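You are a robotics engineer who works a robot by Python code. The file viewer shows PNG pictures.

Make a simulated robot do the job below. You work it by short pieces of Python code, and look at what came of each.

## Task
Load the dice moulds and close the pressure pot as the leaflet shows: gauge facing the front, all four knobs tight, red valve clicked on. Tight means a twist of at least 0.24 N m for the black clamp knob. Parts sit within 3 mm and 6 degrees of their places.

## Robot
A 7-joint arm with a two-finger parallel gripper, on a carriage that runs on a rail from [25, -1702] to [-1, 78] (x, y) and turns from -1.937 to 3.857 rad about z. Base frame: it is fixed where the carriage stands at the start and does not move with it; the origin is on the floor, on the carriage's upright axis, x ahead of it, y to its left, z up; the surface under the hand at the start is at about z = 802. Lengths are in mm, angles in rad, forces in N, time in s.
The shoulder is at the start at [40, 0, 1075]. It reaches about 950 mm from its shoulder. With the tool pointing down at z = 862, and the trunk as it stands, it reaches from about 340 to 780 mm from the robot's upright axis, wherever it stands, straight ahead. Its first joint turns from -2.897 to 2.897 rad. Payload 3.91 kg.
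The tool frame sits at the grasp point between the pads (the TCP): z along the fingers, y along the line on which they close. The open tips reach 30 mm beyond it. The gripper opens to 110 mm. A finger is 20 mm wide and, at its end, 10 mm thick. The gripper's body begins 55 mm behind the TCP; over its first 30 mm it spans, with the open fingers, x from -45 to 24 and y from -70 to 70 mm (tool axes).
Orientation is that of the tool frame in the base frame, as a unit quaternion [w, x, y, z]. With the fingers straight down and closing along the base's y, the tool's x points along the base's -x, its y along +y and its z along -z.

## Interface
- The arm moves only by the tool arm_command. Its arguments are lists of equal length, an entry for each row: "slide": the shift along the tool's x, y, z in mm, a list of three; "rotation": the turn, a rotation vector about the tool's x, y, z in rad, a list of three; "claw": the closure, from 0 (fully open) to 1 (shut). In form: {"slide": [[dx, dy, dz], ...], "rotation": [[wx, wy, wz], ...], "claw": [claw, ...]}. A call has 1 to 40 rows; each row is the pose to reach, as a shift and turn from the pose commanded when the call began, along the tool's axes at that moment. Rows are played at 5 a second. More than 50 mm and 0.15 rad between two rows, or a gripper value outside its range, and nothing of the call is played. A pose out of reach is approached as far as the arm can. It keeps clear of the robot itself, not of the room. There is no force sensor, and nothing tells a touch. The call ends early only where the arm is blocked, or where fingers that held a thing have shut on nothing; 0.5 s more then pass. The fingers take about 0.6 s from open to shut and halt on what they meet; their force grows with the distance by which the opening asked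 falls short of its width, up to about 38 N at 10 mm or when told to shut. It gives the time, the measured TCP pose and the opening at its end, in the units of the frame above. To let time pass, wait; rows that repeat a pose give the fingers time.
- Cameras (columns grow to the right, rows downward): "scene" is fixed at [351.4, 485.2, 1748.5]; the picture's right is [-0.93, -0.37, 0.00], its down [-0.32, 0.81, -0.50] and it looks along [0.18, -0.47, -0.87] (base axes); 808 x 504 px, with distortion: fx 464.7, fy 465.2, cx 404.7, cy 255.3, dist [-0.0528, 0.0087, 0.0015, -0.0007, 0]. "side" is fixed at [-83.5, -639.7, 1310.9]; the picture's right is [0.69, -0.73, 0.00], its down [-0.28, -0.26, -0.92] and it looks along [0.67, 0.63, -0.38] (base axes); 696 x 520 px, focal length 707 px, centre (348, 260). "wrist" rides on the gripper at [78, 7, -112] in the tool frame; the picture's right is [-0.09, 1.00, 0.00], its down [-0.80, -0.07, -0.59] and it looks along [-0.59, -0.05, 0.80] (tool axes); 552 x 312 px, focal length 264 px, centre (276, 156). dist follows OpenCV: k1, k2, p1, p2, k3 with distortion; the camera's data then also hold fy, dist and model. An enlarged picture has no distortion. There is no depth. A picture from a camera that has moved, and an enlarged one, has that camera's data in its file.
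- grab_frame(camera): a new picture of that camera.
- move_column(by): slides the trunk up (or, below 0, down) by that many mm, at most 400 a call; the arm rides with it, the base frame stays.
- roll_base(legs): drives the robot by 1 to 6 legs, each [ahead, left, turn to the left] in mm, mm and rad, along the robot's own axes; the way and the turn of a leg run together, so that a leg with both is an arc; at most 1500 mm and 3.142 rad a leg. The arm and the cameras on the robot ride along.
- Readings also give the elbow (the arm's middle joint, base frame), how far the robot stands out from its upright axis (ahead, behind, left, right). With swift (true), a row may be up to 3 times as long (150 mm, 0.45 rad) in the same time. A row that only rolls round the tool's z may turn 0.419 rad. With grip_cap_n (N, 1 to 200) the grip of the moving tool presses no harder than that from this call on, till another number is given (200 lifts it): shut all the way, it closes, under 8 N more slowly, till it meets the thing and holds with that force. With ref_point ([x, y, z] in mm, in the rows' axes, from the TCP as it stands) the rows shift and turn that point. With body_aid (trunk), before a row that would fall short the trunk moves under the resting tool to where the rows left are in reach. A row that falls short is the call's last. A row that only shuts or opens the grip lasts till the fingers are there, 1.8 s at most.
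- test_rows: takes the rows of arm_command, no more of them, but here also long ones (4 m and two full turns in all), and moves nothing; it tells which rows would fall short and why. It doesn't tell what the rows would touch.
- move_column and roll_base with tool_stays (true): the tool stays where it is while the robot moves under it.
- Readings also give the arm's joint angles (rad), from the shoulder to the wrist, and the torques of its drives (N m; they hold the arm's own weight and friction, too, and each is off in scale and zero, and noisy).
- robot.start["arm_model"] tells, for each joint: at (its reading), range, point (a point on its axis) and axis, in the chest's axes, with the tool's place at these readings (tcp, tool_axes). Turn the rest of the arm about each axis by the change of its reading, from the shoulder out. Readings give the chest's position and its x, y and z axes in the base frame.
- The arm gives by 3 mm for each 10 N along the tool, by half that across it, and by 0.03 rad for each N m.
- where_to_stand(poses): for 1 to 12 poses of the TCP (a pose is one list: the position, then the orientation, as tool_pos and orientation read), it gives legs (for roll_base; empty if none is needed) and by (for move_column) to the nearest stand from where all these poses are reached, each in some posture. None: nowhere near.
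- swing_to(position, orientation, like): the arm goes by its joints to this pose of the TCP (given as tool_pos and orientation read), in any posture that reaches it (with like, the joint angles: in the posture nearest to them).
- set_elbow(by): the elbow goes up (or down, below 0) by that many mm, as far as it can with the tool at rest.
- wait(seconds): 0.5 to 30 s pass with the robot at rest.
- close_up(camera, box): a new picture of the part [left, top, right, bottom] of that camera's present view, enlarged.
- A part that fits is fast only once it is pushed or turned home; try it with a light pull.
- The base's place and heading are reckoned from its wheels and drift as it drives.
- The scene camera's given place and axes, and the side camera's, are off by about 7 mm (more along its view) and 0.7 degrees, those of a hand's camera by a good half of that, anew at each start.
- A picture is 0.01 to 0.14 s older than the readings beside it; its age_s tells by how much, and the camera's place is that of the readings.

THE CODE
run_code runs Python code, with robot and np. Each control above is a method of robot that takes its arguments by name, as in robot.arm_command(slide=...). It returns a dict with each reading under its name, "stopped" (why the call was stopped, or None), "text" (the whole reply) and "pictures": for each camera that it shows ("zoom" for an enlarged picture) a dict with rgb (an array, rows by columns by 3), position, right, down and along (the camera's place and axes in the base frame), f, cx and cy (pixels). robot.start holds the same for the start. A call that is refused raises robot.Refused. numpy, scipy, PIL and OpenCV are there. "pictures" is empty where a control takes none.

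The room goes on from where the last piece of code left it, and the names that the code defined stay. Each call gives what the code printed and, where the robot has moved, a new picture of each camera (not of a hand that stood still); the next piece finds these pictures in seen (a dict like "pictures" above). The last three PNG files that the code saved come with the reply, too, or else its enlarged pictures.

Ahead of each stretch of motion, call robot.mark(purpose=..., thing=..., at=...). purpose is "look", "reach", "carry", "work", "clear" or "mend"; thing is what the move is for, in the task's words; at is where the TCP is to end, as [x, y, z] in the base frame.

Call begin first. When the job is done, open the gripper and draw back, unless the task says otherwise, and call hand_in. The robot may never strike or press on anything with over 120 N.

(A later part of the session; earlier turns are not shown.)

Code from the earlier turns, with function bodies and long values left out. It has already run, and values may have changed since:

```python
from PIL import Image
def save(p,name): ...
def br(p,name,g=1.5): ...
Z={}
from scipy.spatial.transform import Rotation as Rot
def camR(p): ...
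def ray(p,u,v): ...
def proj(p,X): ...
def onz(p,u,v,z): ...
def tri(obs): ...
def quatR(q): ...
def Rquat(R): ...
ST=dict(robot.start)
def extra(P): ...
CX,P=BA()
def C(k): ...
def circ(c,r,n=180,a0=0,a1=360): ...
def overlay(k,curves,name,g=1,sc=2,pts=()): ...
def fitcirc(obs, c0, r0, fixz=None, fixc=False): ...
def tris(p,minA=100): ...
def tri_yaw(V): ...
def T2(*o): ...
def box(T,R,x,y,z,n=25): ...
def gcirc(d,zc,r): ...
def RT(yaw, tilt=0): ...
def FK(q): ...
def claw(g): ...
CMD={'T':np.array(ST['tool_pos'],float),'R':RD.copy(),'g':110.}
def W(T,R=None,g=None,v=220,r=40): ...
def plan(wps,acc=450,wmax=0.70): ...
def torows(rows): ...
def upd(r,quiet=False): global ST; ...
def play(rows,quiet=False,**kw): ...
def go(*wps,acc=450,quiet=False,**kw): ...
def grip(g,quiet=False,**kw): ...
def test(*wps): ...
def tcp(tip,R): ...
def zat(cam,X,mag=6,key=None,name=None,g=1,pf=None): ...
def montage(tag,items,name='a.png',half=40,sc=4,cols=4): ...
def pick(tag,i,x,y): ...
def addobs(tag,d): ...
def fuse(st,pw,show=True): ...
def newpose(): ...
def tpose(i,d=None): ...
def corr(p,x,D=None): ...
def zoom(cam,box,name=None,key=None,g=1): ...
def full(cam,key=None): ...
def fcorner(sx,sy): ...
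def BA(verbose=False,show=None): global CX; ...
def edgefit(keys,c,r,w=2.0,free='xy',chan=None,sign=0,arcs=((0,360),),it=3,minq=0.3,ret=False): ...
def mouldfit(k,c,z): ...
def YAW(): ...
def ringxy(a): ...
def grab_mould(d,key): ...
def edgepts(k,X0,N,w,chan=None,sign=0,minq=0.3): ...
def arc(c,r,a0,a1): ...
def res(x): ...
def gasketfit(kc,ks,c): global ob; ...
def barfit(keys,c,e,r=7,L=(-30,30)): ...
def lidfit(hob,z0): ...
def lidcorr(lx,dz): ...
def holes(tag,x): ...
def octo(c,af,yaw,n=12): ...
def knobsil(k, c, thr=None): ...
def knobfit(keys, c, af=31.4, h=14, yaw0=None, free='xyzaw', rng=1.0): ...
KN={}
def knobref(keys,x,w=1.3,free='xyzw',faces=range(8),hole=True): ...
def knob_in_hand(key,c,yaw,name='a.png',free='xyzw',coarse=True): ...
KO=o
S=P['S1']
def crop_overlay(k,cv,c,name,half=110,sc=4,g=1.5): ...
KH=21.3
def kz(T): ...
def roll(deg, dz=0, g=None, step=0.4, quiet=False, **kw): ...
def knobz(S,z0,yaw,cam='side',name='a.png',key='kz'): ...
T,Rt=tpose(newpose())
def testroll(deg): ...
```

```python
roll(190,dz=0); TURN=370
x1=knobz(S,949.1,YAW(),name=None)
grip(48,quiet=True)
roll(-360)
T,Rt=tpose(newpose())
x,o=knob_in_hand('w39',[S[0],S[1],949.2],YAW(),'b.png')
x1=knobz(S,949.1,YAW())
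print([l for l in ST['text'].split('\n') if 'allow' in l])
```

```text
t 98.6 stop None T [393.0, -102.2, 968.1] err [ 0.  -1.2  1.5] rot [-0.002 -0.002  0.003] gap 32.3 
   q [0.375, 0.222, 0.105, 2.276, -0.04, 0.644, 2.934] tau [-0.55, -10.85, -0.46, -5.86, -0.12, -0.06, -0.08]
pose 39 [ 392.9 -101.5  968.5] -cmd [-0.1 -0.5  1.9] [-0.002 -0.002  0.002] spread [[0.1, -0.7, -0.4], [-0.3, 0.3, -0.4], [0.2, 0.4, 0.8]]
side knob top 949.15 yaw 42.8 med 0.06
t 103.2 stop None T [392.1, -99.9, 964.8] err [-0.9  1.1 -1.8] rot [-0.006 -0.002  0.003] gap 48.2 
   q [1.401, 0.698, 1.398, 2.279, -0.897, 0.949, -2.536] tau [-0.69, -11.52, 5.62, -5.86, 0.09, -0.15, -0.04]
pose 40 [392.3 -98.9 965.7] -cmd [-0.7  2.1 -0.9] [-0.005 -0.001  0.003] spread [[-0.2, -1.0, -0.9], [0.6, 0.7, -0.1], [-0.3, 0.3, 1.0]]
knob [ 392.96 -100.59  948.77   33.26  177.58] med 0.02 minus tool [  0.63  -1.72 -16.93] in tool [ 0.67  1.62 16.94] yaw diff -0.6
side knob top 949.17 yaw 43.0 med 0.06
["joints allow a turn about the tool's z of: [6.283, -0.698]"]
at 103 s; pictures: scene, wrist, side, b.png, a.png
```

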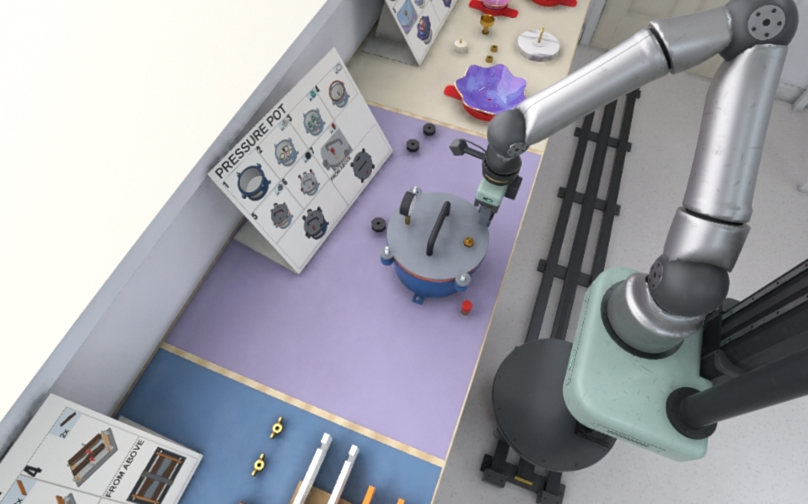

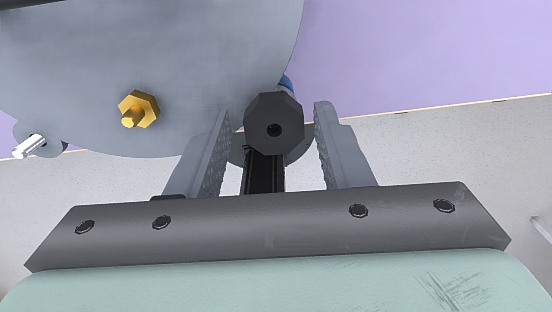

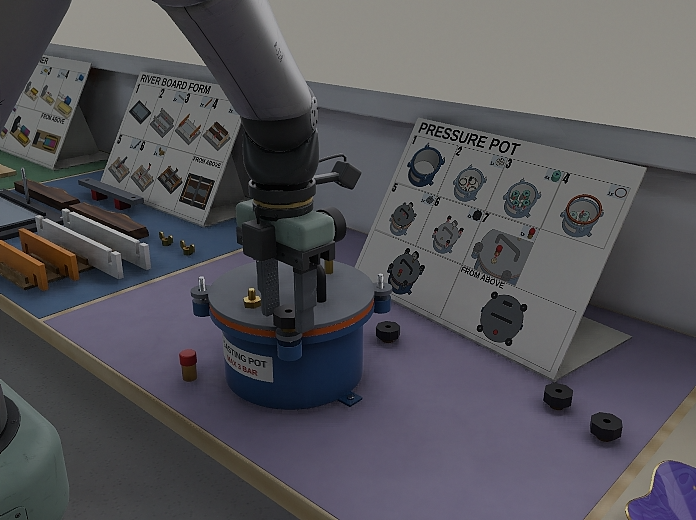

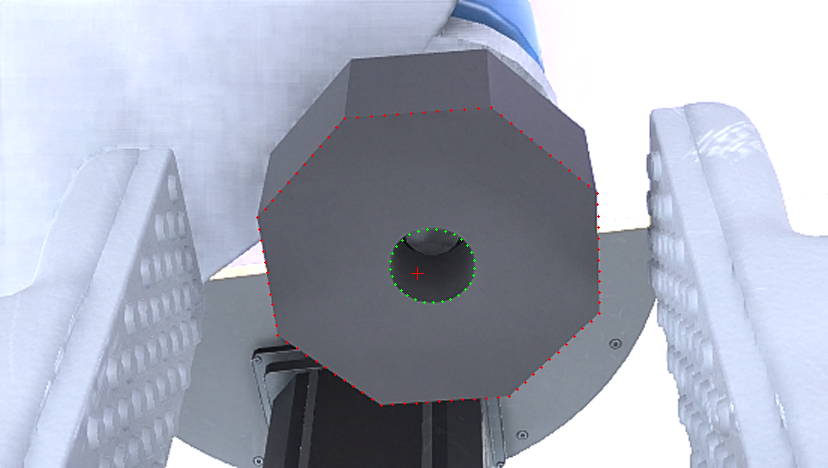

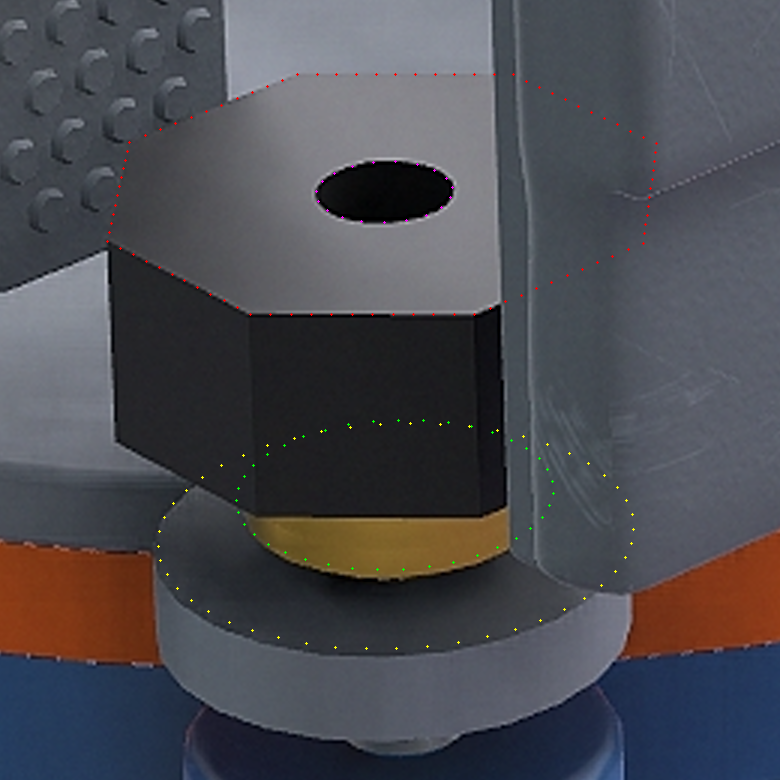

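```python
def regrip(S,ztop,g=20,**kw):
    x,o=knob_in_hand('wk',[S[0],S[1],ztop],YAW(),None)
    T,Rt=tpose(newpose()); d=Rt@np.array([o[0]*0.7,0,0]); d[2]=0
    Tn=np.r_[S[:2],CMD['T'][2]]+np.clip(d,-1,1)
    play([dict(T=Tn,R=CMD['R'],g=g)],**kw)
    if ST['finger_gap']>34: grip(g)
regrip(S,949.2)
roll(360,dz=-1.6); TURN+=360
x1=knobz(S,947.9,YAW(),name=None)
grip(48,quiet=True)
roll(-360,dz=1.2)
regrip(S,947.9)
roll(260,dz=-1.6); TURN+=260
x1=knobz(S,947.0,YAW()); x,o=knob_in_hand('wk',[S[0],S[1],947],YAW(),None); print(TURN)
```

```text
knob [ 392.95 -100.59  948.77   33.26  177.59] med 0.02 minus tool [  0.63  -1.72 -16.94] in tool [ 0.66  1.62 16.95] yaw diff -0.6
t 103.8 stop None T [392.1, -101.5, 966.5] err [-1.6 -0.8 -0.1] rot [-0.008  0.002 -0.001] gap 32.5 
   q [1.401, 0.698, 1.395, 2.276, -0.899, 0.953, -2.538] tau [-1.9, -10.64, 7.38, -6.92, 0.13, -0.72, -0.09]
t 107.8 stop None T [392.7, -101.2, 964.6] err [-1.  -0.5 -0.4] rot [-0.004  0.    -0.007] gap 32.5 
   q [0.36, 0.229, 0.091, 2.276, -0.042, 0.639, 2.944] tau [-2.04, -11.99, 0.85, -7.78, 0.33, -0.5, 0.0]
pose 41 [ 392.8 -100.8  964.6] -cmd [-0.8 -0.1 -0.4] [-0.004  0.002 -0.006] spread [[-0.1, -0.4, -0.0], [0.5, 0.6, -0.7], [-0.4, -0.2, 0.7]]
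side knob top 947.91 yaw 42.7 med 0.05
t 112.3 stop None T [394.2, -101.9, 965.9] err [ 0.5 -1.2 -0.3] rot [-0.002  0.     0.003] gap 48.6 
   q [1.398, 0.682, 1.382, 2.274, -0.88, 0.939, -2.557] tau [-0.56, -10.97, 5.71, -5.76, 0.01, -0.06, -0.04]
pose 42 [ 394.3 -100.9  965.9] -cmd [ 0.6 -0.2 -0.3] [-0.003 -0.     0.003] spread [[-0.1, -1.0, 0.0], [0.9, 1.4, -0.3], [-0.8, -0.4, 0.2]]
knob [ 393.71 -101.37  947.84   33.26  177.43] med 0.02 minus tool [ -0.58  -0.46 -18.05] in tool [-0.57  0.42 18.05] yaw diff -0.7
t 112.9 stop None T [394.0, -102.4, 965.9] err [ 1.2 -1.7 -0.3] rot [-0.002  0.     0.003] gap 32.0 
   q [1.4, 0.681, 1.382, 2.274, -0.88, 0.937, -2.557] tau [-0.78, -10.91, 5.12, -5.46, 0.29, 0.47, -0.1]
t 115.9 stop None T [392.3, -101.3, 964.8] err [-0.5 -0.6  0.2] rot [ 0.002 -0.001 -0.005] gap 32.3 
   q [0.625, 0.241, 0.379, 2.278, -0.145, 0.644, 1.297] tau [-0.97, -10.47, 0.41, -6.0, 0.08, 0.07, -0.1]
pose 43 [ 392.8 -100.5  964.8] -cmd [-0.   0.2  0.2] [ 0.001 -0.001 -0.006] spread [[-0.5, -0.8, 0.0], [0.3, 1.1, -0.7], [0.1, -0.3, 0.6]]
side knob top 946.98 yaw 7.7 med 0.11
knob [ 392.91 -101.08  946.54   33.26  -82.89] med 0.02 minus tool [  0.11  -0.58 -18.23] in tool [-0.62  0.02 18.23] yaw diff -0.5
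990
at 116 s; pictures: scene, wrist, side, a.png
```

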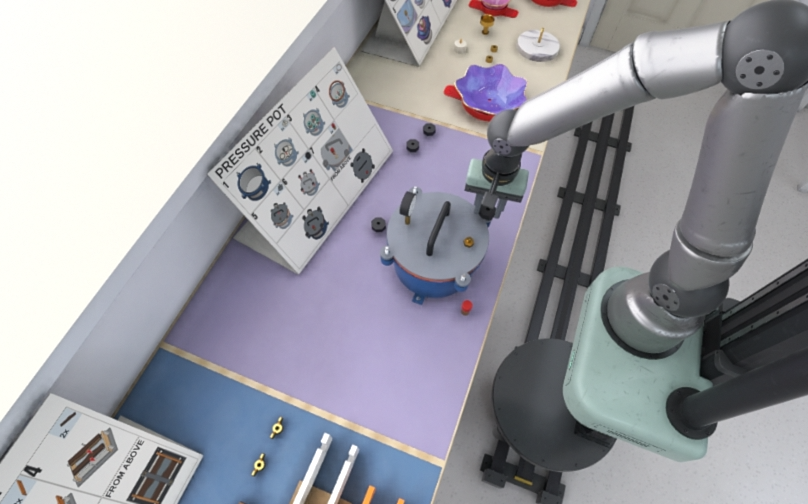

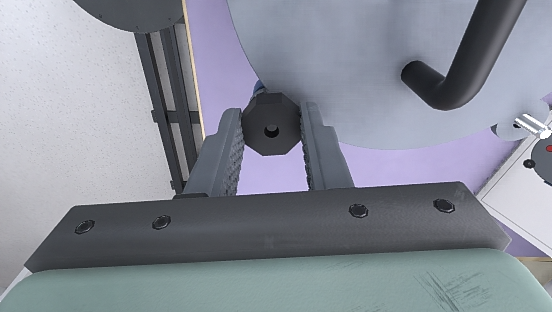

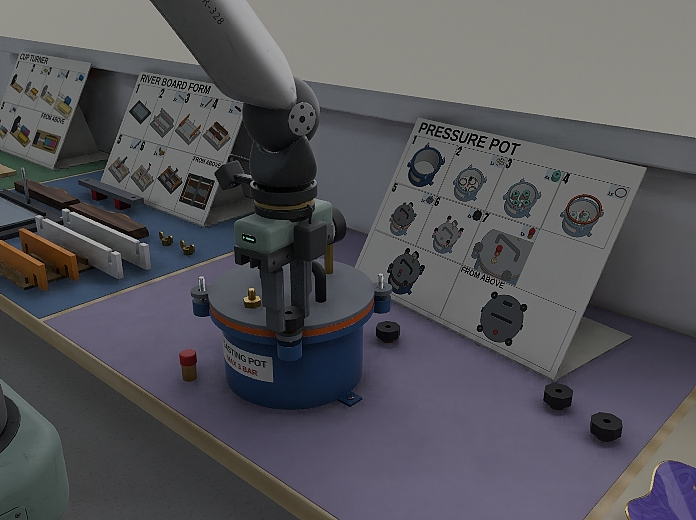

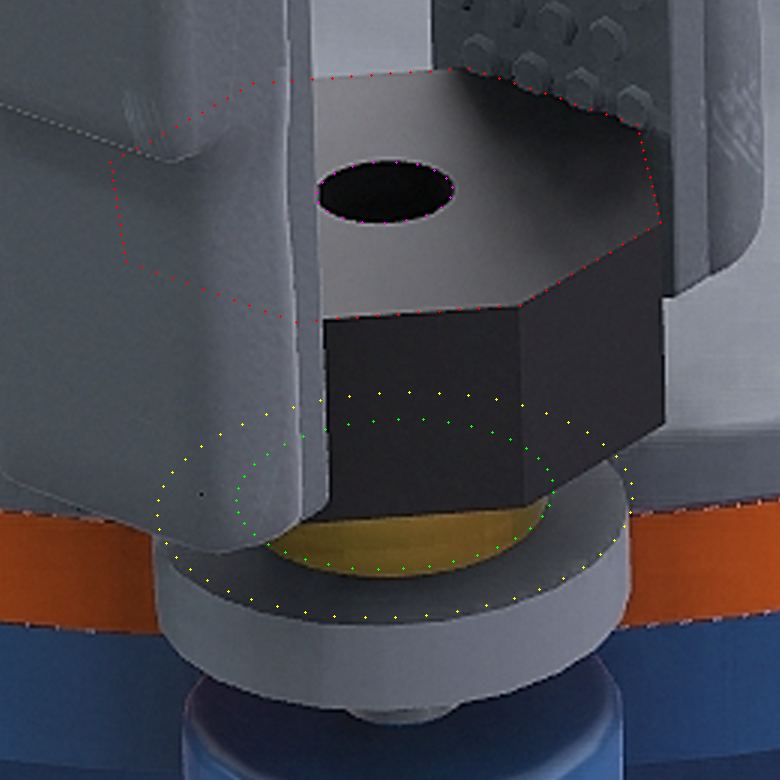

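```python
def tw(): return ST['joint torques'][6]+0.10
for stp in (40,25,20,15):
    roll(stp); TURN+=stp
    x,o=knob_in_hand('wk',[S[0],S[1],946.7],YAW(),None)
    print('TURN',TURN,'twist',round(tw(),2))
    if tw()>0.15: break
x1=knobz(S,946.7,YAW())
```

```text
t 117.0 stop None T [392.6, -101.3, 964.7] err [-0.2 -0.6  0.1] rot [-0.002 -0.001 -0.005] gap 32.3 
   q [0.489, 0.232, 0.229, 2.278, -0.086, 0.639, 1.937] tau [-0.44, -10.69, -0.06, -4.37, 0.03, 0.47, -0.07]
pose 44 [ 392.7 -101.   964.7] -cmd [-0.1 -0.3  0.1] [-0.    -0.001 -0.004] spread [[-0.1, -0.3, 0.0], [-0.4, 0.4, -0.4], [0.5, -0.0, 0.4]]
knob [ 392.48 -101.42  946.59   33.26 -122.77] med 0.03 minus tool [ -0.24  -0.47 -18.08] in tool [-0.53  0.02 18.08] yaw diff -0.5
TURN 1030 twist 0.03
t 118.1 stop None T [392.8, -101.4, 964.6] err [ 0.  -0.7 -0. ] rot [-0.002 -0.001 -0.004] gap 32.3 
   q [0.454, 0.23, 0.194, 2.276, -0.075, 0.637, 2.367] tau [-2.52, -10.68, 1.41, -5.26, 0.35, 0.28, -0.07]
pose 45 [ 393.9 -100.6  964.8] -cmd [1.2 0.  0.2] [-0.002 -0.002 -0.005] spread [[-1.1, -0.8, -0.2], [0.6, 1.0, -0.8], [0.6, -0.2, 1.0]]
knob [ 393.47 -101.03  946.6    33.26 -147.86] med 0.03 minus tool [ -0.48  -0.39 -18.23] in tool [-0.62  0.02 18.23] yaw diff -0.6
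TURN 1055 twist 0.03
t 119.0 stop None T [393.6, -101.4, 964.6] err [ 0.8 -0.7 -0. ] rot [-0.002 -0.002 -0.002] gap 32.3 
   q [0.389, 0.229, 0.122, 2.278, -0.049, 0.635, 2.684] tau [-1.42, -10.64, 0.1, -4.53, 0.24, 0.82, 0.03]
pose 46 [ 394.  -100.8  965. ] -cmd [ 1.2 -0.2  0.4] [-0.002 -0.002 -0.002] spread [[-0.4, -0.6, -0.4], [0.6, 0.7, 0.5], [-0.2, -0.2, -0.1]]
knob [ 393.41 -101.03  946.78   33.26 -167.71] med 0.03 minus tool [ -0.55  -0.19 -18.2 ] in tool [-0.6   0.01 18.2 ] yaw diff -0.6
TURN 1075 twist 0.13
t 119.7 stop None T [393.6, -101.5, 964.6] err [ 0.8 -0.8 -0. ] rot [-0.    -0.004  0.003] gap 32.3 
   q [0.342, 0.229, 0.068, 2.276, -0.028, 0.635, 2.923] tau [-0.59, -11.26, -0.93, -5.44, -0.05, 0.56, 0.06]
pose 47 [ 393.8 -101.   964.6] -cmd [ 1.  -0.3 -0. ] [-0.001 -0.002  0.002] spread [[-0.2, -0.5, 0.0], [-0.2, 1.4, -0.3], [0.4, -0.9, 0.3]]
knob [ 393.23 -101.02  946.42   33.26  177.59] med 0.03 minus tool [ -0.57  -0.   -18.16] in tool [-0.6   0.   18.16] yaw diff -0.5
TURN 1090 twist 0.16
side knob top 946.66 yaw 42.4 med 0.07
at 120 s; pictures: scene, wrist, side, a.png
```

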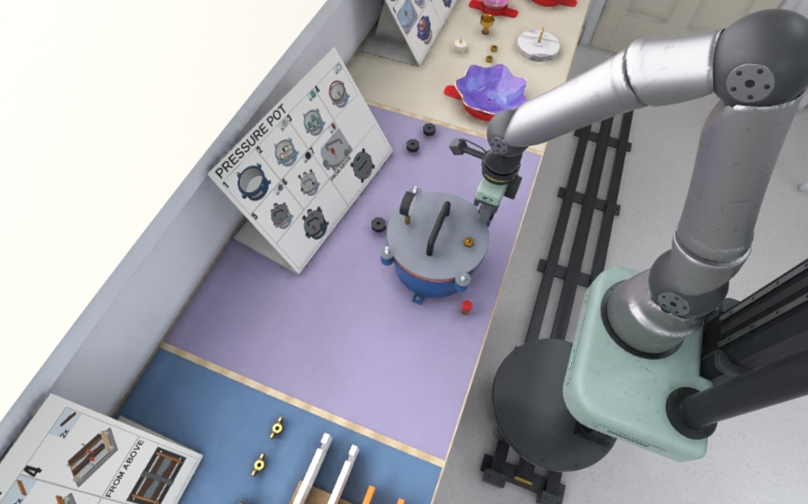

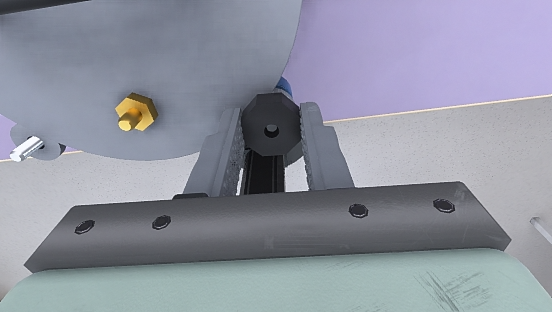

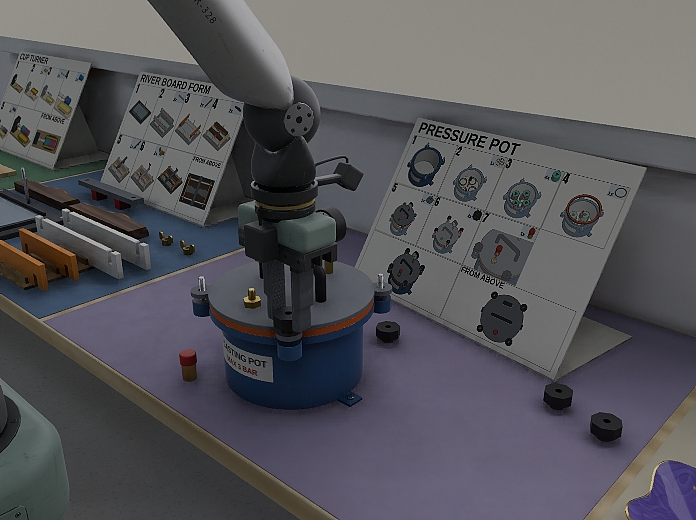

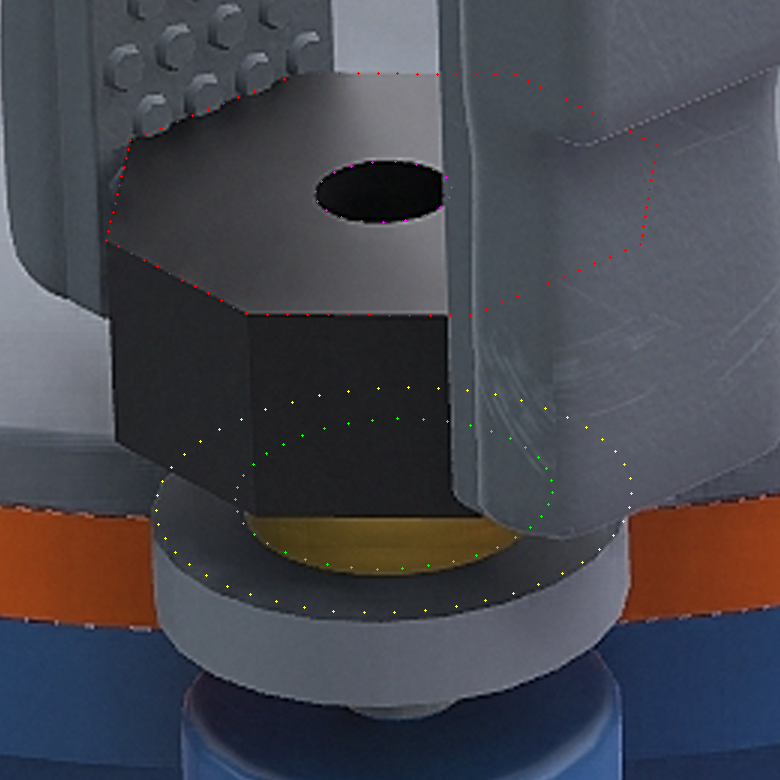

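```python
zat('scene',P['S3']-[0,0,15],6,'cS3a'); zat('side',P['S4']-[0,0,15],6,'sS4a')
grip(48)
roll(-360,dz=0.5)
regrip(S,946.6)
for stp in (15,15,15,15,15,15):
    roll(stp); TURN+=stp
    x,o=knob_in_hand('wk',[S[0],S[1],946.6],YAW(),None)
    print('TURN',TURN,'twist',round(tw(),2))
    if tw()>0.42 or ST['finger_gap']>33.2: break
x1=knobz(S,946.6,YAW())
zat('scene',P['S3']-[0,0,15],6,'cS3b'); zat('side',P['S4']-[0,0,15],6,'sS4b')
Image.fromarray(np.hstack([Z['cS3a']['rgb'][130:380,280:530],Z['cS3b']['rgb'][130:380,280:530],Z['sS4a']['rgb'][130:380,220:470],Z['sS4b']['rgb'][130:380,220:470]])).save('b.png')
```

```text
t 120.2 stop None T [392.1, -101.5, 964.8] err [-0.7 -0.8  0.2] rot [-0.002 -0.002 -0.001] gap 48.3 
   q [0.342, 0.227, 0.068, 2.278, -0.028, 0.635, 2.923] tau [-1.33, -11.31, 0.6, -7.04, -0.15, -0.13, -0.09]
t 124.2 stop None T [392.9, -101.3, 965.1] err [ 0.1 -0.6 -0. ] rot [-0.    -0.002  0.005] gap 48.3 
   q [1.398, 0.684, 1.379, 2.281, -0.881, 0.93, -2.559] tau [-0.2, -10.85, 5.87, -6.4, 0.05, -0.11, -0.11]
pose 48 [ 392.2 -100.   964.7] -cmd [-0.6  0.6 -0.4] [ 0.001 -0.001  0.006] spread [[0.7, -1.3, 0.4], [-0.2, 0.3, 0.0], [-0.4, 0.9, -0.4]]
knob [ 393.26 -101.31  946.56   33.26  177.43] med 0.02 minus tool [  1.05  -1.27 -18.13] in tool [ 1.06  1.26 18.13] yaw diff -0.9
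t 124.8 stop None T [393.0, -102.0, 964.8] err [-0.9 -1.3 -0.3] rot [-0.002 -0.002 -0.001] gap 32.3 
   q [1.395, 0.682, 1.374, 2.278, -0.881, 0.93, -2.553] tau [-2.27, -10.18, 7.74, -7.11, 0.22, -1.1, -0.19]
t 125.6 stop None T [393.0, -101.9, 964.8] err [-0.9 -1.2 -0.3] rot [-0.002  0.002  0.016] gap 32.3 
   q [1.375, 0.628, 1.33, 2.278, -0.827, 0.888, -2.353] tau [-0.74, -10.83, 5.89, -6.71, 0.05, -0.82, 0.21]
pose 49 [ 392.6 -100.5  964.2] -cmd [-1.3  0.2 -0.9] [-0.001  0.002  0.013] spread [[0.4, -1.4, 0.6], [0.1, 0.9, -0.5], [-0.4, 0.5, -0.1]]
knob [ 393.19 -100.75  946.08   33.26  163.25] med 0.04 minus tool [  0.54  -0.23 -18.13] in tool [ 0.62  0.03 18.13] yaw diff -0.5
TURN 1105 twist 0.31
t 126.3 stop None T [393.2, -101.8, 964.8] err [-0.7 -1.1 -0.3] rot [0.001 0.004 0.022] gap 32.3 
   q [1.346, 0.578, 1.278, 2.274, -0.77, 0.85, -2.154] tau [-2.04, -10.66, 5.68, -8.06, 0.28, -1.1, 0.37]
pose 50 [ 392.8 -100.9  964.4] -cmd [-1.1 -0.2 -0.7] [0.    0.003 0.021] spread [[0.4, -0.9, 0.4], [-0.5, 0.4, 0.0], [0.2, 0.4, -0.4]]
knob [ 393.12 -101.16  946.19   33.26  149.37] med 0.04 minus tool [  0.28  -0.24 -18.23] in tool [ 0.42  0.04 18.23] yaw diff 0.2
TURN 1120 twist 0.47
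side knob top 946.57 yaw 14.8 med 0.21
at 126 s; pictures: scene, wrist, side, a.png, b.png
```

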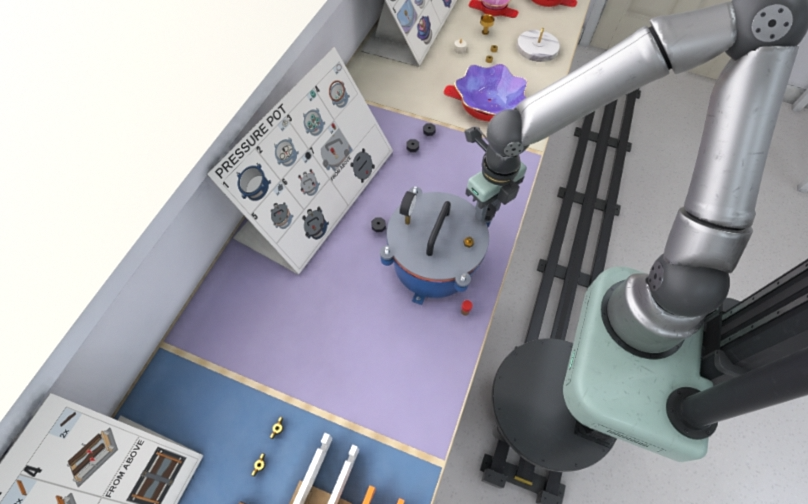

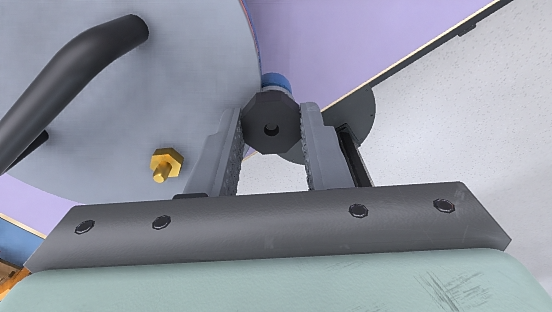

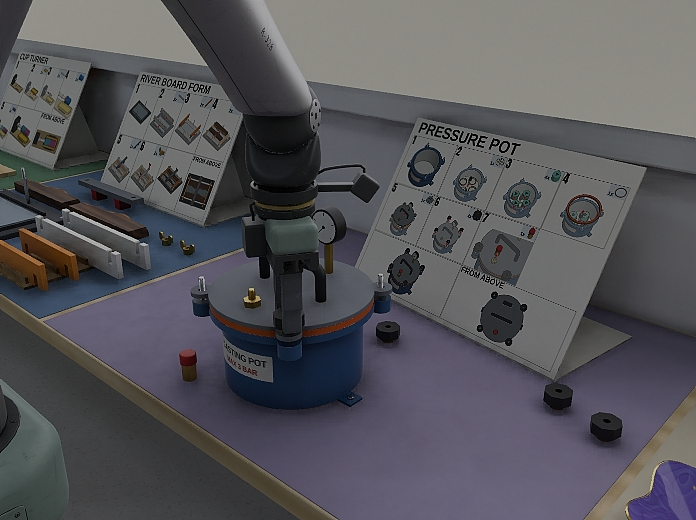

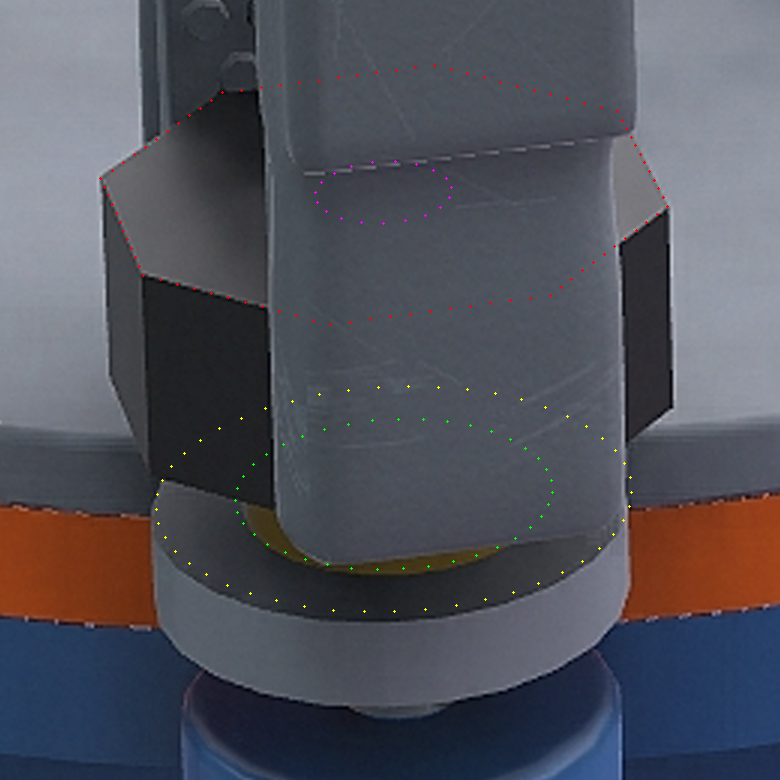

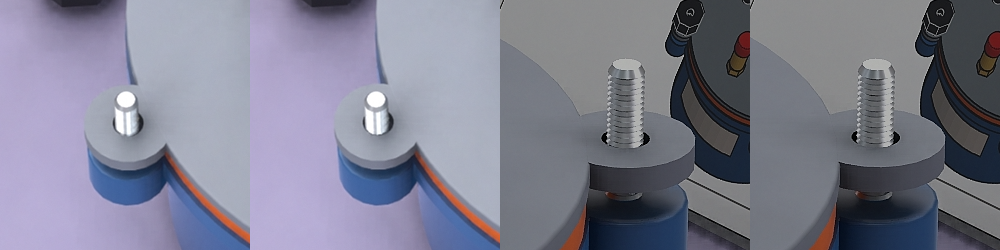

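```python
KH=22.0; FINAL={'S1':x1}
robot.mark(purpose='clear',thing='black clamp knob',at=[S[0],S[1],1020])
grip(46,quiet=True)
k=KN['K1']; R=RT(k[4]+135-0.3)
robot.mark(purpose='reach',thing='black clamp knob',at=[k[0],k[1],842])
go(W([S[0],S[1]-2,1025],g=46,v=160,r=25),W([590,-115,1020],RT(157),r=45),W([k[0]+2,k[1]-1,985],R,g=48,r=22),W([k[0]+0.8,k[1]-0.3,875],v=130))
T,Rt=tpose(newpose())
zoom('wrist',[196,30,346,115],None,'w51'); x=knobfit(['w51'],k[:3],af=33.26,yaw0=k[4],free='xyw'); x,m=knobref(['w51'],x); print(x,m,x[:3]-T)
zat('side',[590,-54,930],3,'s51','a.png',1.7); zat('scene',[590,-54,930],4,'c51','b.png',1.2)
knobz(P['S1'],946.6,14.8,name=None)
```

```text
t 130.7 stop None T [627.2, -54.7, 874.2] err [ 0.4 -0.3 -0.8] rot [ 0.001  0.004 -0.002] gap 46.1 
   q [0.677, 1.087, 0.967, 1.515, -0.974, 1.075, -2.283] tau [-0.47, -21.53, 8.15, -5.88, -0.03, -0.01, -0.19]
pose 51 [626.8 -54.  874.2] -cmd [-0.1  0.4 -0.8] [ 0.001  0.003 -0.001] spread [[0.4, -0.7, 0.0], [-0.8, 0.1, -0.2], [0.4, 0.6, 0.2]]
[625.489 -53.785 822.698  33.26   26.451] 0.020262647288085134 [ -1.289   0.235 -51.494]
side knob top 946.58 yaw 14.2 med 0.11
at 131 s; pictures: scene, wrist, side, a.png, b.png
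```

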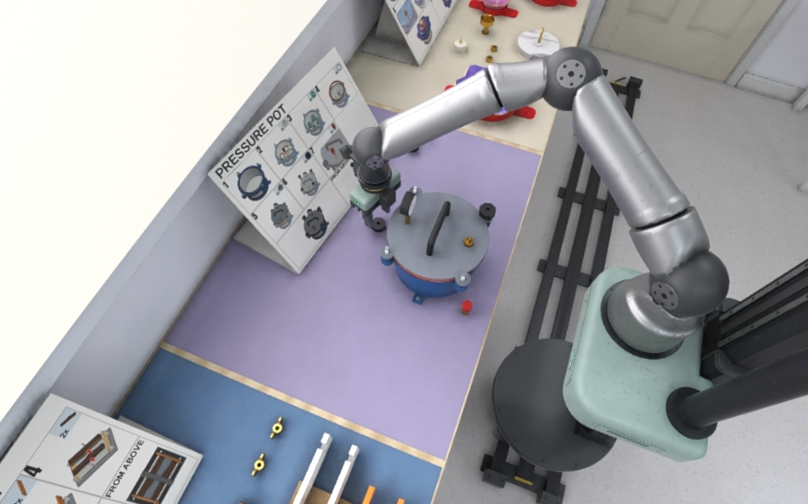

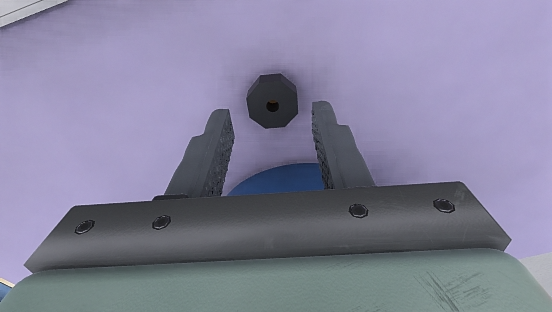

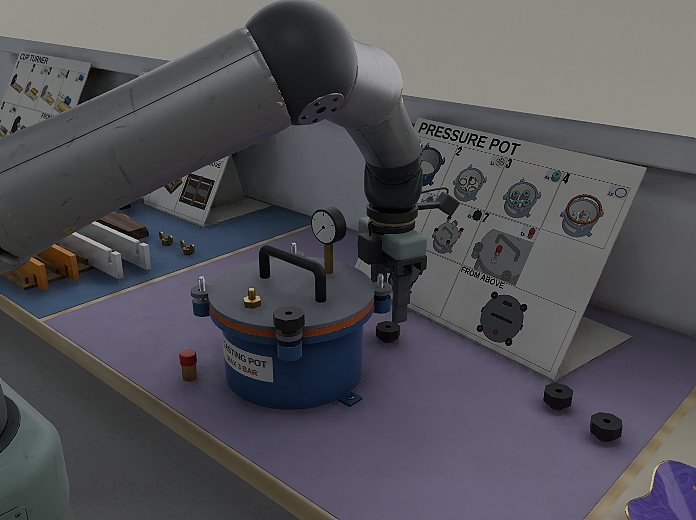

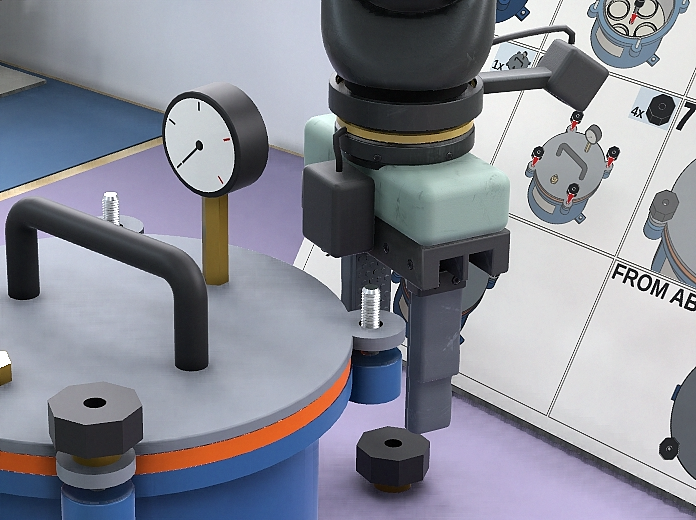

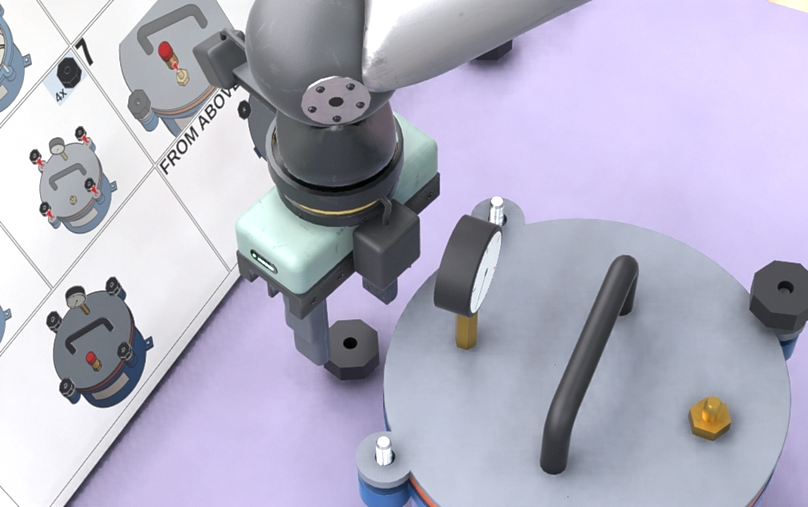

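```python
go(W(CMD['T']*[1,1,0]+[-0.7,0.2,842.7],v=70))
x,o=knob_in_hand('wk',k[:3],k[4],None)
def grab_knob(k):
    x,o=knob_in_hand('wk',k[:3],k[4],None)
    T,Rt=tpose(newpose()); d=Rt@np.array([o[0],o[1],0])*0.7; d[2]=np.clip(19.8-o[2],-1.5,1.5)*0.7
    T=CMD['T']+d
    play([dict(T=T,R=CMD['R'],g=42),dict(T=T,R=CMD['R'],g=20)])
    x,o=knob_in_hand('wk',k[:3],k[4],'b.png'); assert 31<ST['finger_gap']<33.6
    return o
KO=grab_knob(k)
S=P['S3']
def testrange(S,y0,y1,z=968):
    ya=YAW() if YAW()>-100 else YAW()+360
    ws=[W([*CMD['T'][:2],1000],CMD['R']),W([S[0],S[1],1000],RT((ya+y0)/2)),W([S[0],S[1],z],RT(y0))]+[W([S[0],S[1],z],RT(y)) for y in np.linspace(y0,y1,6)[1:]]
    print(y0,y1,end=' '); test(*ws)
for y0,y1 in ((200,-170),(215,-180),(225,-190)): testrange(S,y0,y1)
```

```text
t 131.8 stop None T [626.0, -54.2, 843.3] err [-0.1  0.   0.6] rot [ 0.001  0.004 -0.002] gap 46.1 
   q [0.66, 1.129, 0.927, 1.515, -1.004, 1.028, -2.267] tau [-0.6, -23.21, 7.57, -5.18, -0.12, -0.16, -0.03]
pose 52 [626.2 -53.5 842.4] -cmd [ 0.1  0.8 -0.3] [ 0.001  0.003 -0.002] spread [[-0.2, -0.7, 0.9], [0.2, 1.3, -0.6], [0.0, -0.6, -0.3]]
knob [625.55 -53.95 822.66  33.26  26.52] med 0.02 minus tool [ -0.65  -0.49 -19.79] in tool [-0.39  0.68 19.79] yaw diff 0.5
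knob [625.56 -53.95 822.68  33.26  26.47] med 0.02 minus tool [ -0.64  -0.49 -19.77] in tool [-0.38  0.68 19.77] yaw diff 0.5
t 132.8 stop None T [627.8, -55.2, 842.8] err [ 2.1 -0.6  0.1] rot [ 0.001  0.004 -0.002] gap 32.6 
   q [0.66, 1.129, 0.927, 1.513, -1.004, 1.028, -2.269] tau [-1.09, -22.89, 7.33, -5.42, -0.09, -0.05, -0.03]
pose 53 [627.2 -54.5 842.9] -cmd [1.4 0.1 0.1] [ 0.001  0.003 -0.002] spread [[0.6, -0.7, -0.1], [-0.3, 0.7, 0.4], [-0.3, -0.0, -0.3]]
knob [626.57 -54.33 822.93  33.26  26.57] med 0.03 minus tool [ -0.59   0.19 -19.92] in tool [-0.56  0.01 19.92] yaw diff 0.6
200 -170 would fall short: row 6, 7, 8 (row 6: joint 7 at its end (1 is at the shoulder); short by 0.0 mm and 1.833 rad; another posture of the arm reaches the last pose; with body_aid the robot looks for a place from which the rows are in reach)
215 -180 would fall short: row 6, 7, 8 (row 6: joint 7 at its end (1 is at the shoulder); short by 0.0 mm and 1.833 rad; another posture of the arm reaches the last pose; with body_aid the robot looks for a place from which the rows are in reach)
225 -190 would fall short: row 6, 7, 8 (row 6: joint 7 at its end (1 is at the shoulder); short by 0.0 mm and 1.78 rad; another posture of the arm reaches the last pose; with body_aid the robot looks for a place from which the rows are in reach)
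at 133 s; pictures: scene, wrist, side, b.png
```

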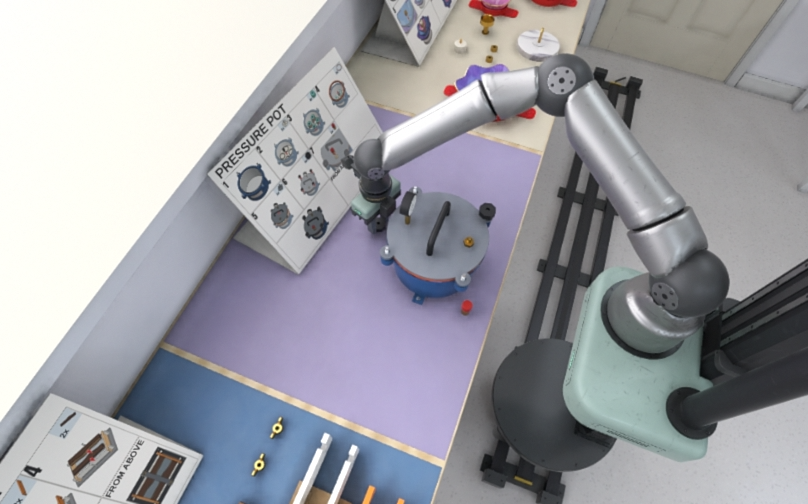

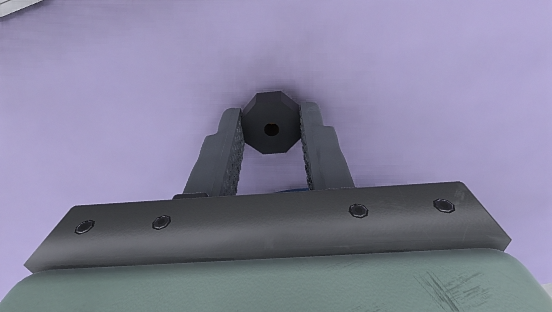

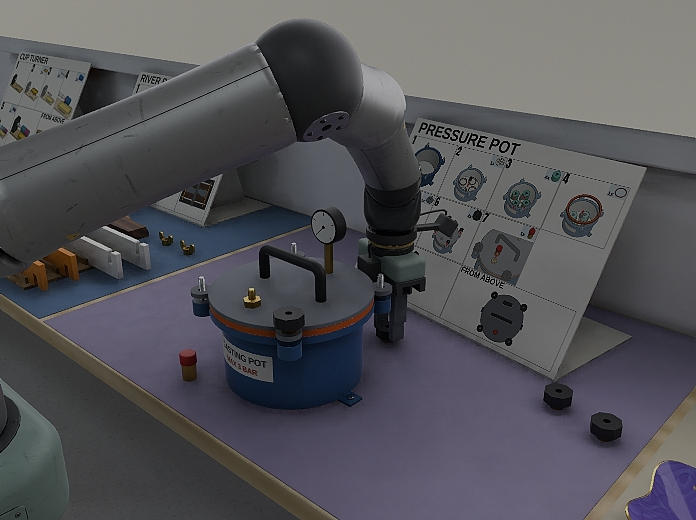

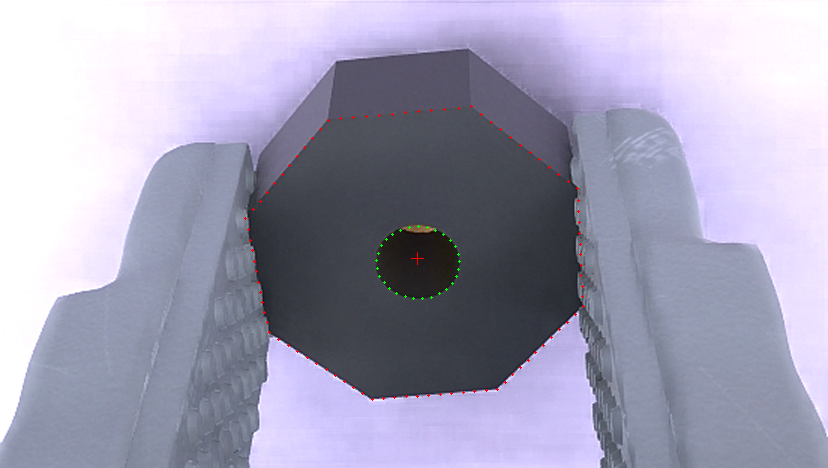

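```python
def torows(rows):
    rv=[];prev=np.zeros(3)
    for r in rows:
        if 'rv' in r: v=np.array(r['rv'],float)
        else:
            v=Rot.from_matrix(CMD['R'].T@r['R']).as_rotvec(); n=np.linalg.norm(v)
            if n>1e-6: v=min((v+kk*2*np.pi*v/n for kk in (-1,0,1)),key=lambda a:np.linalg.norm(a-prev))
        rv.append([float(a) for a in v]); prev=v
    return dict(slide=[[float(a) for a in CMD['R'].T@(r['T']-CMD['T'])] for r in rows],rotation=rv,claw=[claw(r['g']) for r in rows])
for y0,y1 in ((200,-160),(215,-170),(225,-180),(235,-190)): testrange(S,y0,y1)
```

```text
200 -160 every row is in reach
215 -170 every row is in reach
225 -180 every row is in reach
235 -190 every row is in reach
at 133 s; pictures: scene, wrist, side
```

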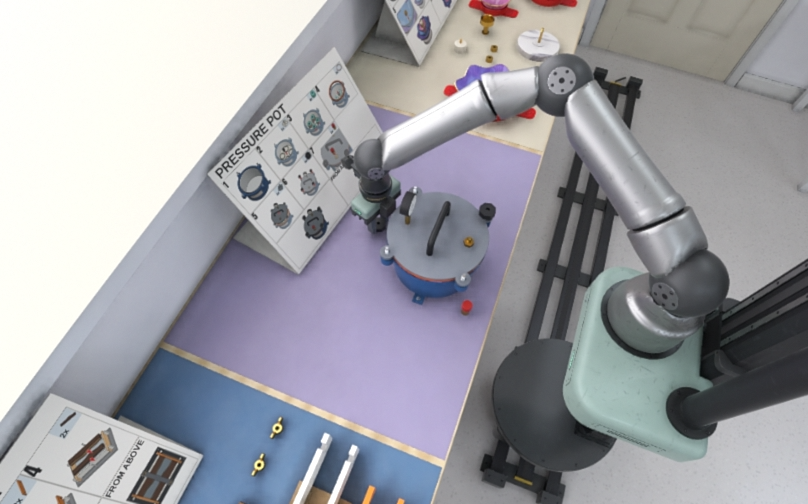

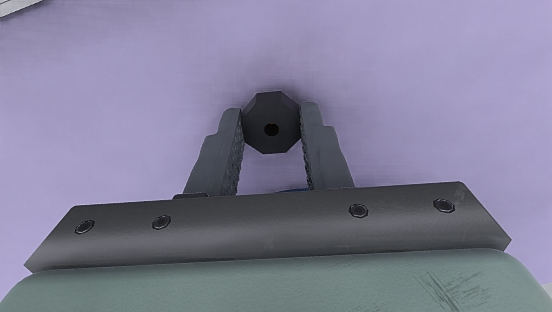

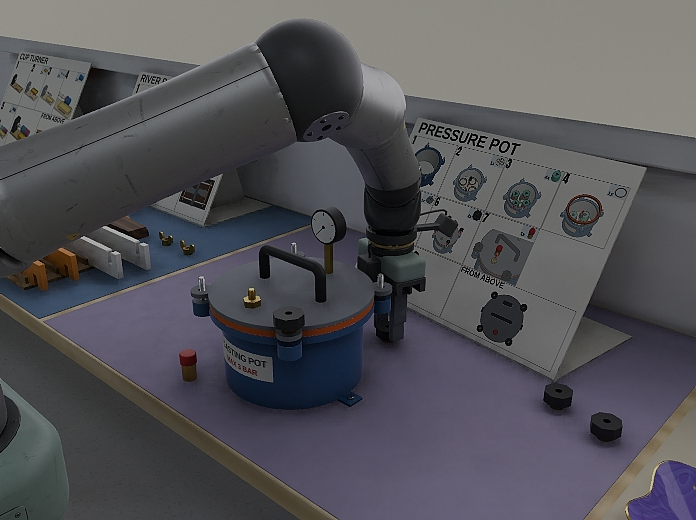

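```python
R=RT(225); G=np.r_[S[:2],S[2]+KH+2.5]-R@KO
robot.mark(purpose='carry',thing='black clamp knob',at=[S[0],S[1],970])
go(W(CMD['T']+[1,0,85],v=130,r=25),W([625,-30,1005],RT(180),r=30),W([606,54,1005],RT(208),r=35),W(G+[0,0,18],R,r=12),W(G,v=50))
def hover_check(S,cams=('side','scene')):
    T,Rt=tpose(newpose())
    x,o=knob_in_hand('wk',T+Rt@KO,YAW(),None,coarse=False)
    print('by readings',(x[:3]-S-[0,0,KH]).round(2))
    cv=[octo(x[:3],x[3],x[4]),octo(x[:3]-[0,0,14],x[3],x[4]),circ(x[:3]-[0,0,KH],10,60),circ(x[:3],4.25,20)]
    for cam,nm in zip(cams,('a.png','b.png')):
        zat(cam,S+[0,0,10],6,'h'+cam); crop_overlay('h'+cam,cv,x[:3]-[0,0,16],nm,110 if cam=='side' else 80,3 if cam=='side' else 4)
    xx,m=knobref(['h'+c for c in cams],x,free='xyzw'); print('by fixed cameras',(xx[:3]-S-[0,0,KH]).round(2),m)
    return x[:3]-S-[0,0,KH],xx[:3]-S-[0,0,KH]
e1,e2=hover_check(S)
```

```text
t 136.3 stop None T [551.8, 62.2, 985.6] err [-0.7 -0.6 -0.7] rot [ 0.004  0.006 -0.004] gap 32.4 
   q [0.745, 1.058, 1.408, 1.763, -1.077, 1.337, -3.009] tau [-1.49, -17.73, 8.75, -4.87, -0.1, -0.17, -0.03]
pose 54 [551.4  62.9 985.3] -cmd [-1.   0.1 -1.1] [ 0.003  0.006 -0.003] spread [[0.4, -0.7, 0.3], [-0.7, 0.2, 0.7], [0.3, 0.4, -1.1]]
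knob [ 550.9    62.58  965.33   33.26 -134.57] med 0.04 minus tool [ -0.52  -0.32 -19.93] in tool [-0.56 -0.01 19.93] yaw diff 0.6
by readings [-1.16  0.22  1.41]
by fixed cameras [-0.47  0.43  1.9 ] 0.12848838942153407
at 136 s; pictures: scene, wrist, side, a.png, b.png
```

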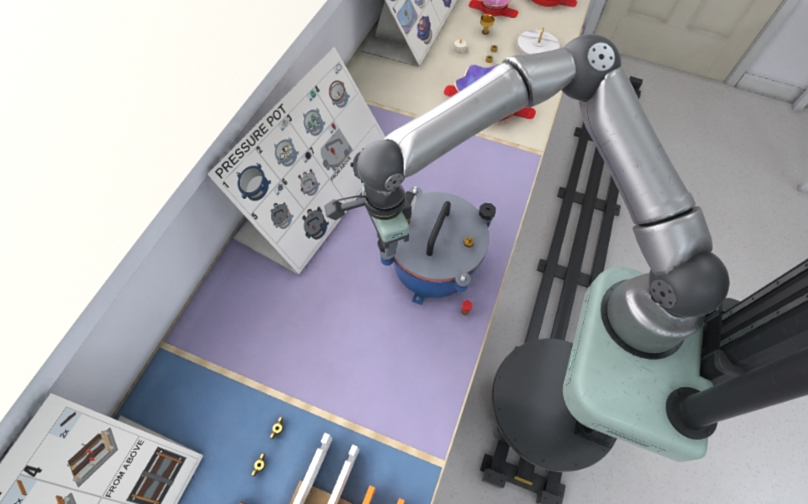

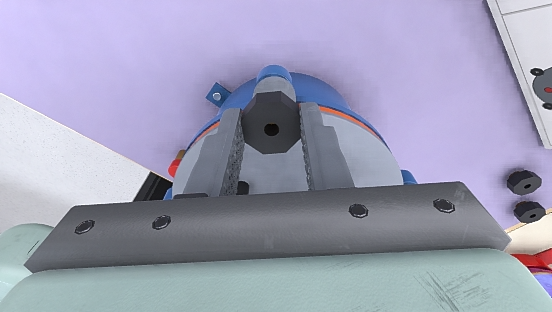

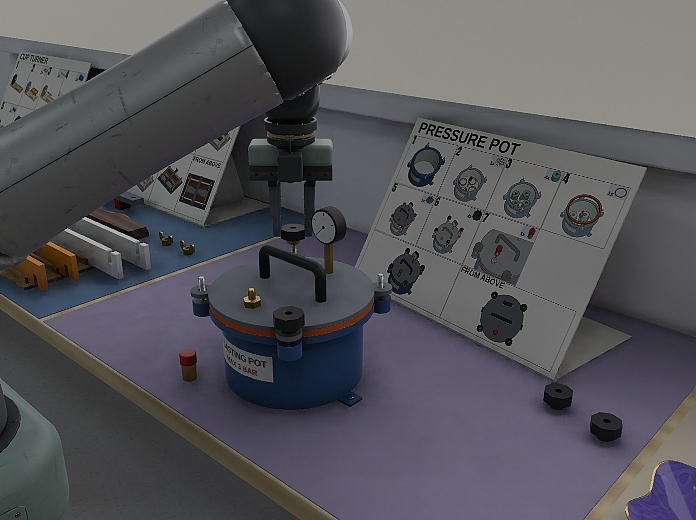

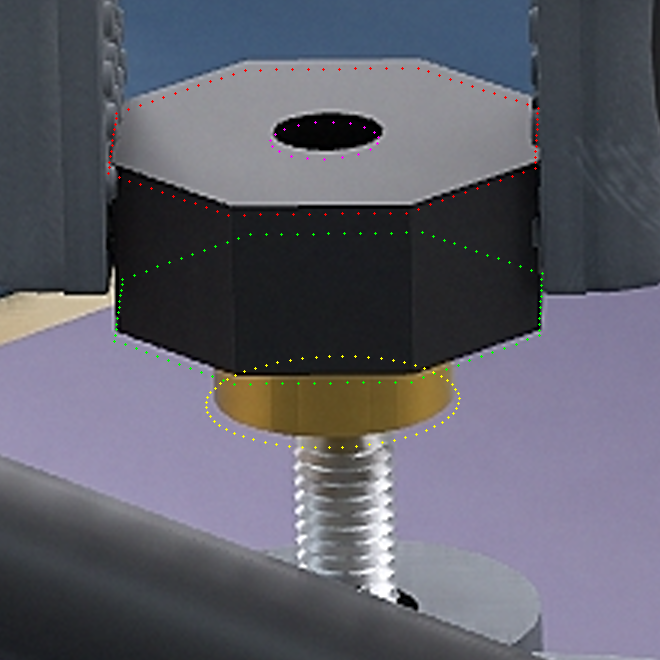

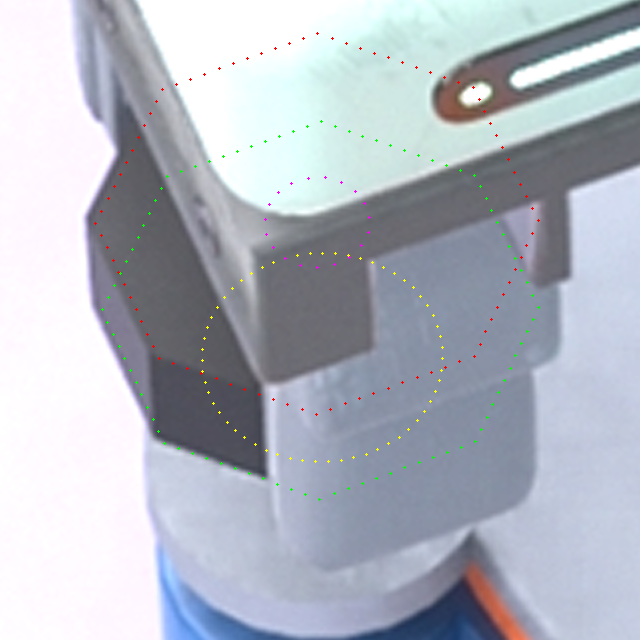

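```python
def roll(deg,dz=0,g=None,step=0.40,quiet=False,xy=None,**kw):
    a=np.radians(deg); rows=[]; T=CMD['T']+[0,0,dz]; g=CMD['g'] if g is None else g
    if xy is not None: T[:2]=xy
    if abs(a)>0.6:
        n=int(np.ceil((abs(a)-0.28)/step)); A=np.sign(a)*np.r_[0.14+np.linspace(0,abs(a)-0.28,n+1),abs(a)]
    else: A=np.linspace(0,a,int(np.ceil(abs(a)/0.14))+1)[1:]
    for b in A: rows.append(dict(T=T,R=CMD['R']@Rot.from_rotvec([0,0,b]).as_matrix(),g=g,rv=[0,0,b]))
    return play(rows,quiet,**kw)
def seat(S,e):
    xy=CMD['T'][:2]-0.7*e[:2]
    go(W([*xy,CMD['T'][2]-2],v=12,r=0.5),W([*xy,950.4+KO[2]-3.5],v=25))
    T,Rt=tpose(newpose()); print('knob top',T[2]-KO[2]); return T[2]-KO[2]
z=seat(S,e2)
x0=knobz(S,z,YAW(),name='b.png')
assert x0[2]<951.5
robot.mark(purpose='work',thing='black clamp knob',at=[S[0],S[1],966.5])
roll(385,xy=S[:2]); TURN=385
x1=knobz(S,949.1,YAW())
```

```text
t 137.5 stop None T [551.7, 62.0, 971.8] err [-1.1 -0.5  5. ] rot [ 0.001  0.003 -0.001] gap 32.4 
   q [0.737, 1.072, 1.382, 1.772, -1.098, 1.312, -3.002] tau [-0.89, -14.87, 5.27, -4.77, -0.66, -0.66, -0.21]
pose 55 [551.9  62.3 970.5] -cmd [-0.9 -0.1  3.7] [ 0.001  0.003 -0.002] spread [[-0.2, -0.3, 1.3], [0.3, 0.6, -0.7], [-0.1, -0.2, -0.6]]
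knob top 950.6011898701696
side knob top 950.45 yaw 44.9 med 0.09
t 141.8 stop None T [551.4, 61.9, 969.9] err [-0.7 -0.5  3.1] rot [ 0.004 -0.001  0.009] gap 32.4 
   q [-0.127, 0.52, -0.01, 1.778, 0.009, 0.841, 2.899] tau [-0.6, -15.97, -0.69, -6.32, -0.07, 0.19, -0.06]
pose 56 [552.2  62.6 969.5] -cmd [0.1 0.3 2.6] [ 0.003 -0.002  0.006] spread [[-0.8, -0.7, 0.4], [0.1, 1.1, -1.1], [0.6, -0.4, 0.7]]
side knob top 949.14 yaw 20.9 med 0.16
at 142 s; pictures: scene, wrist, side, b.png, a.png
```

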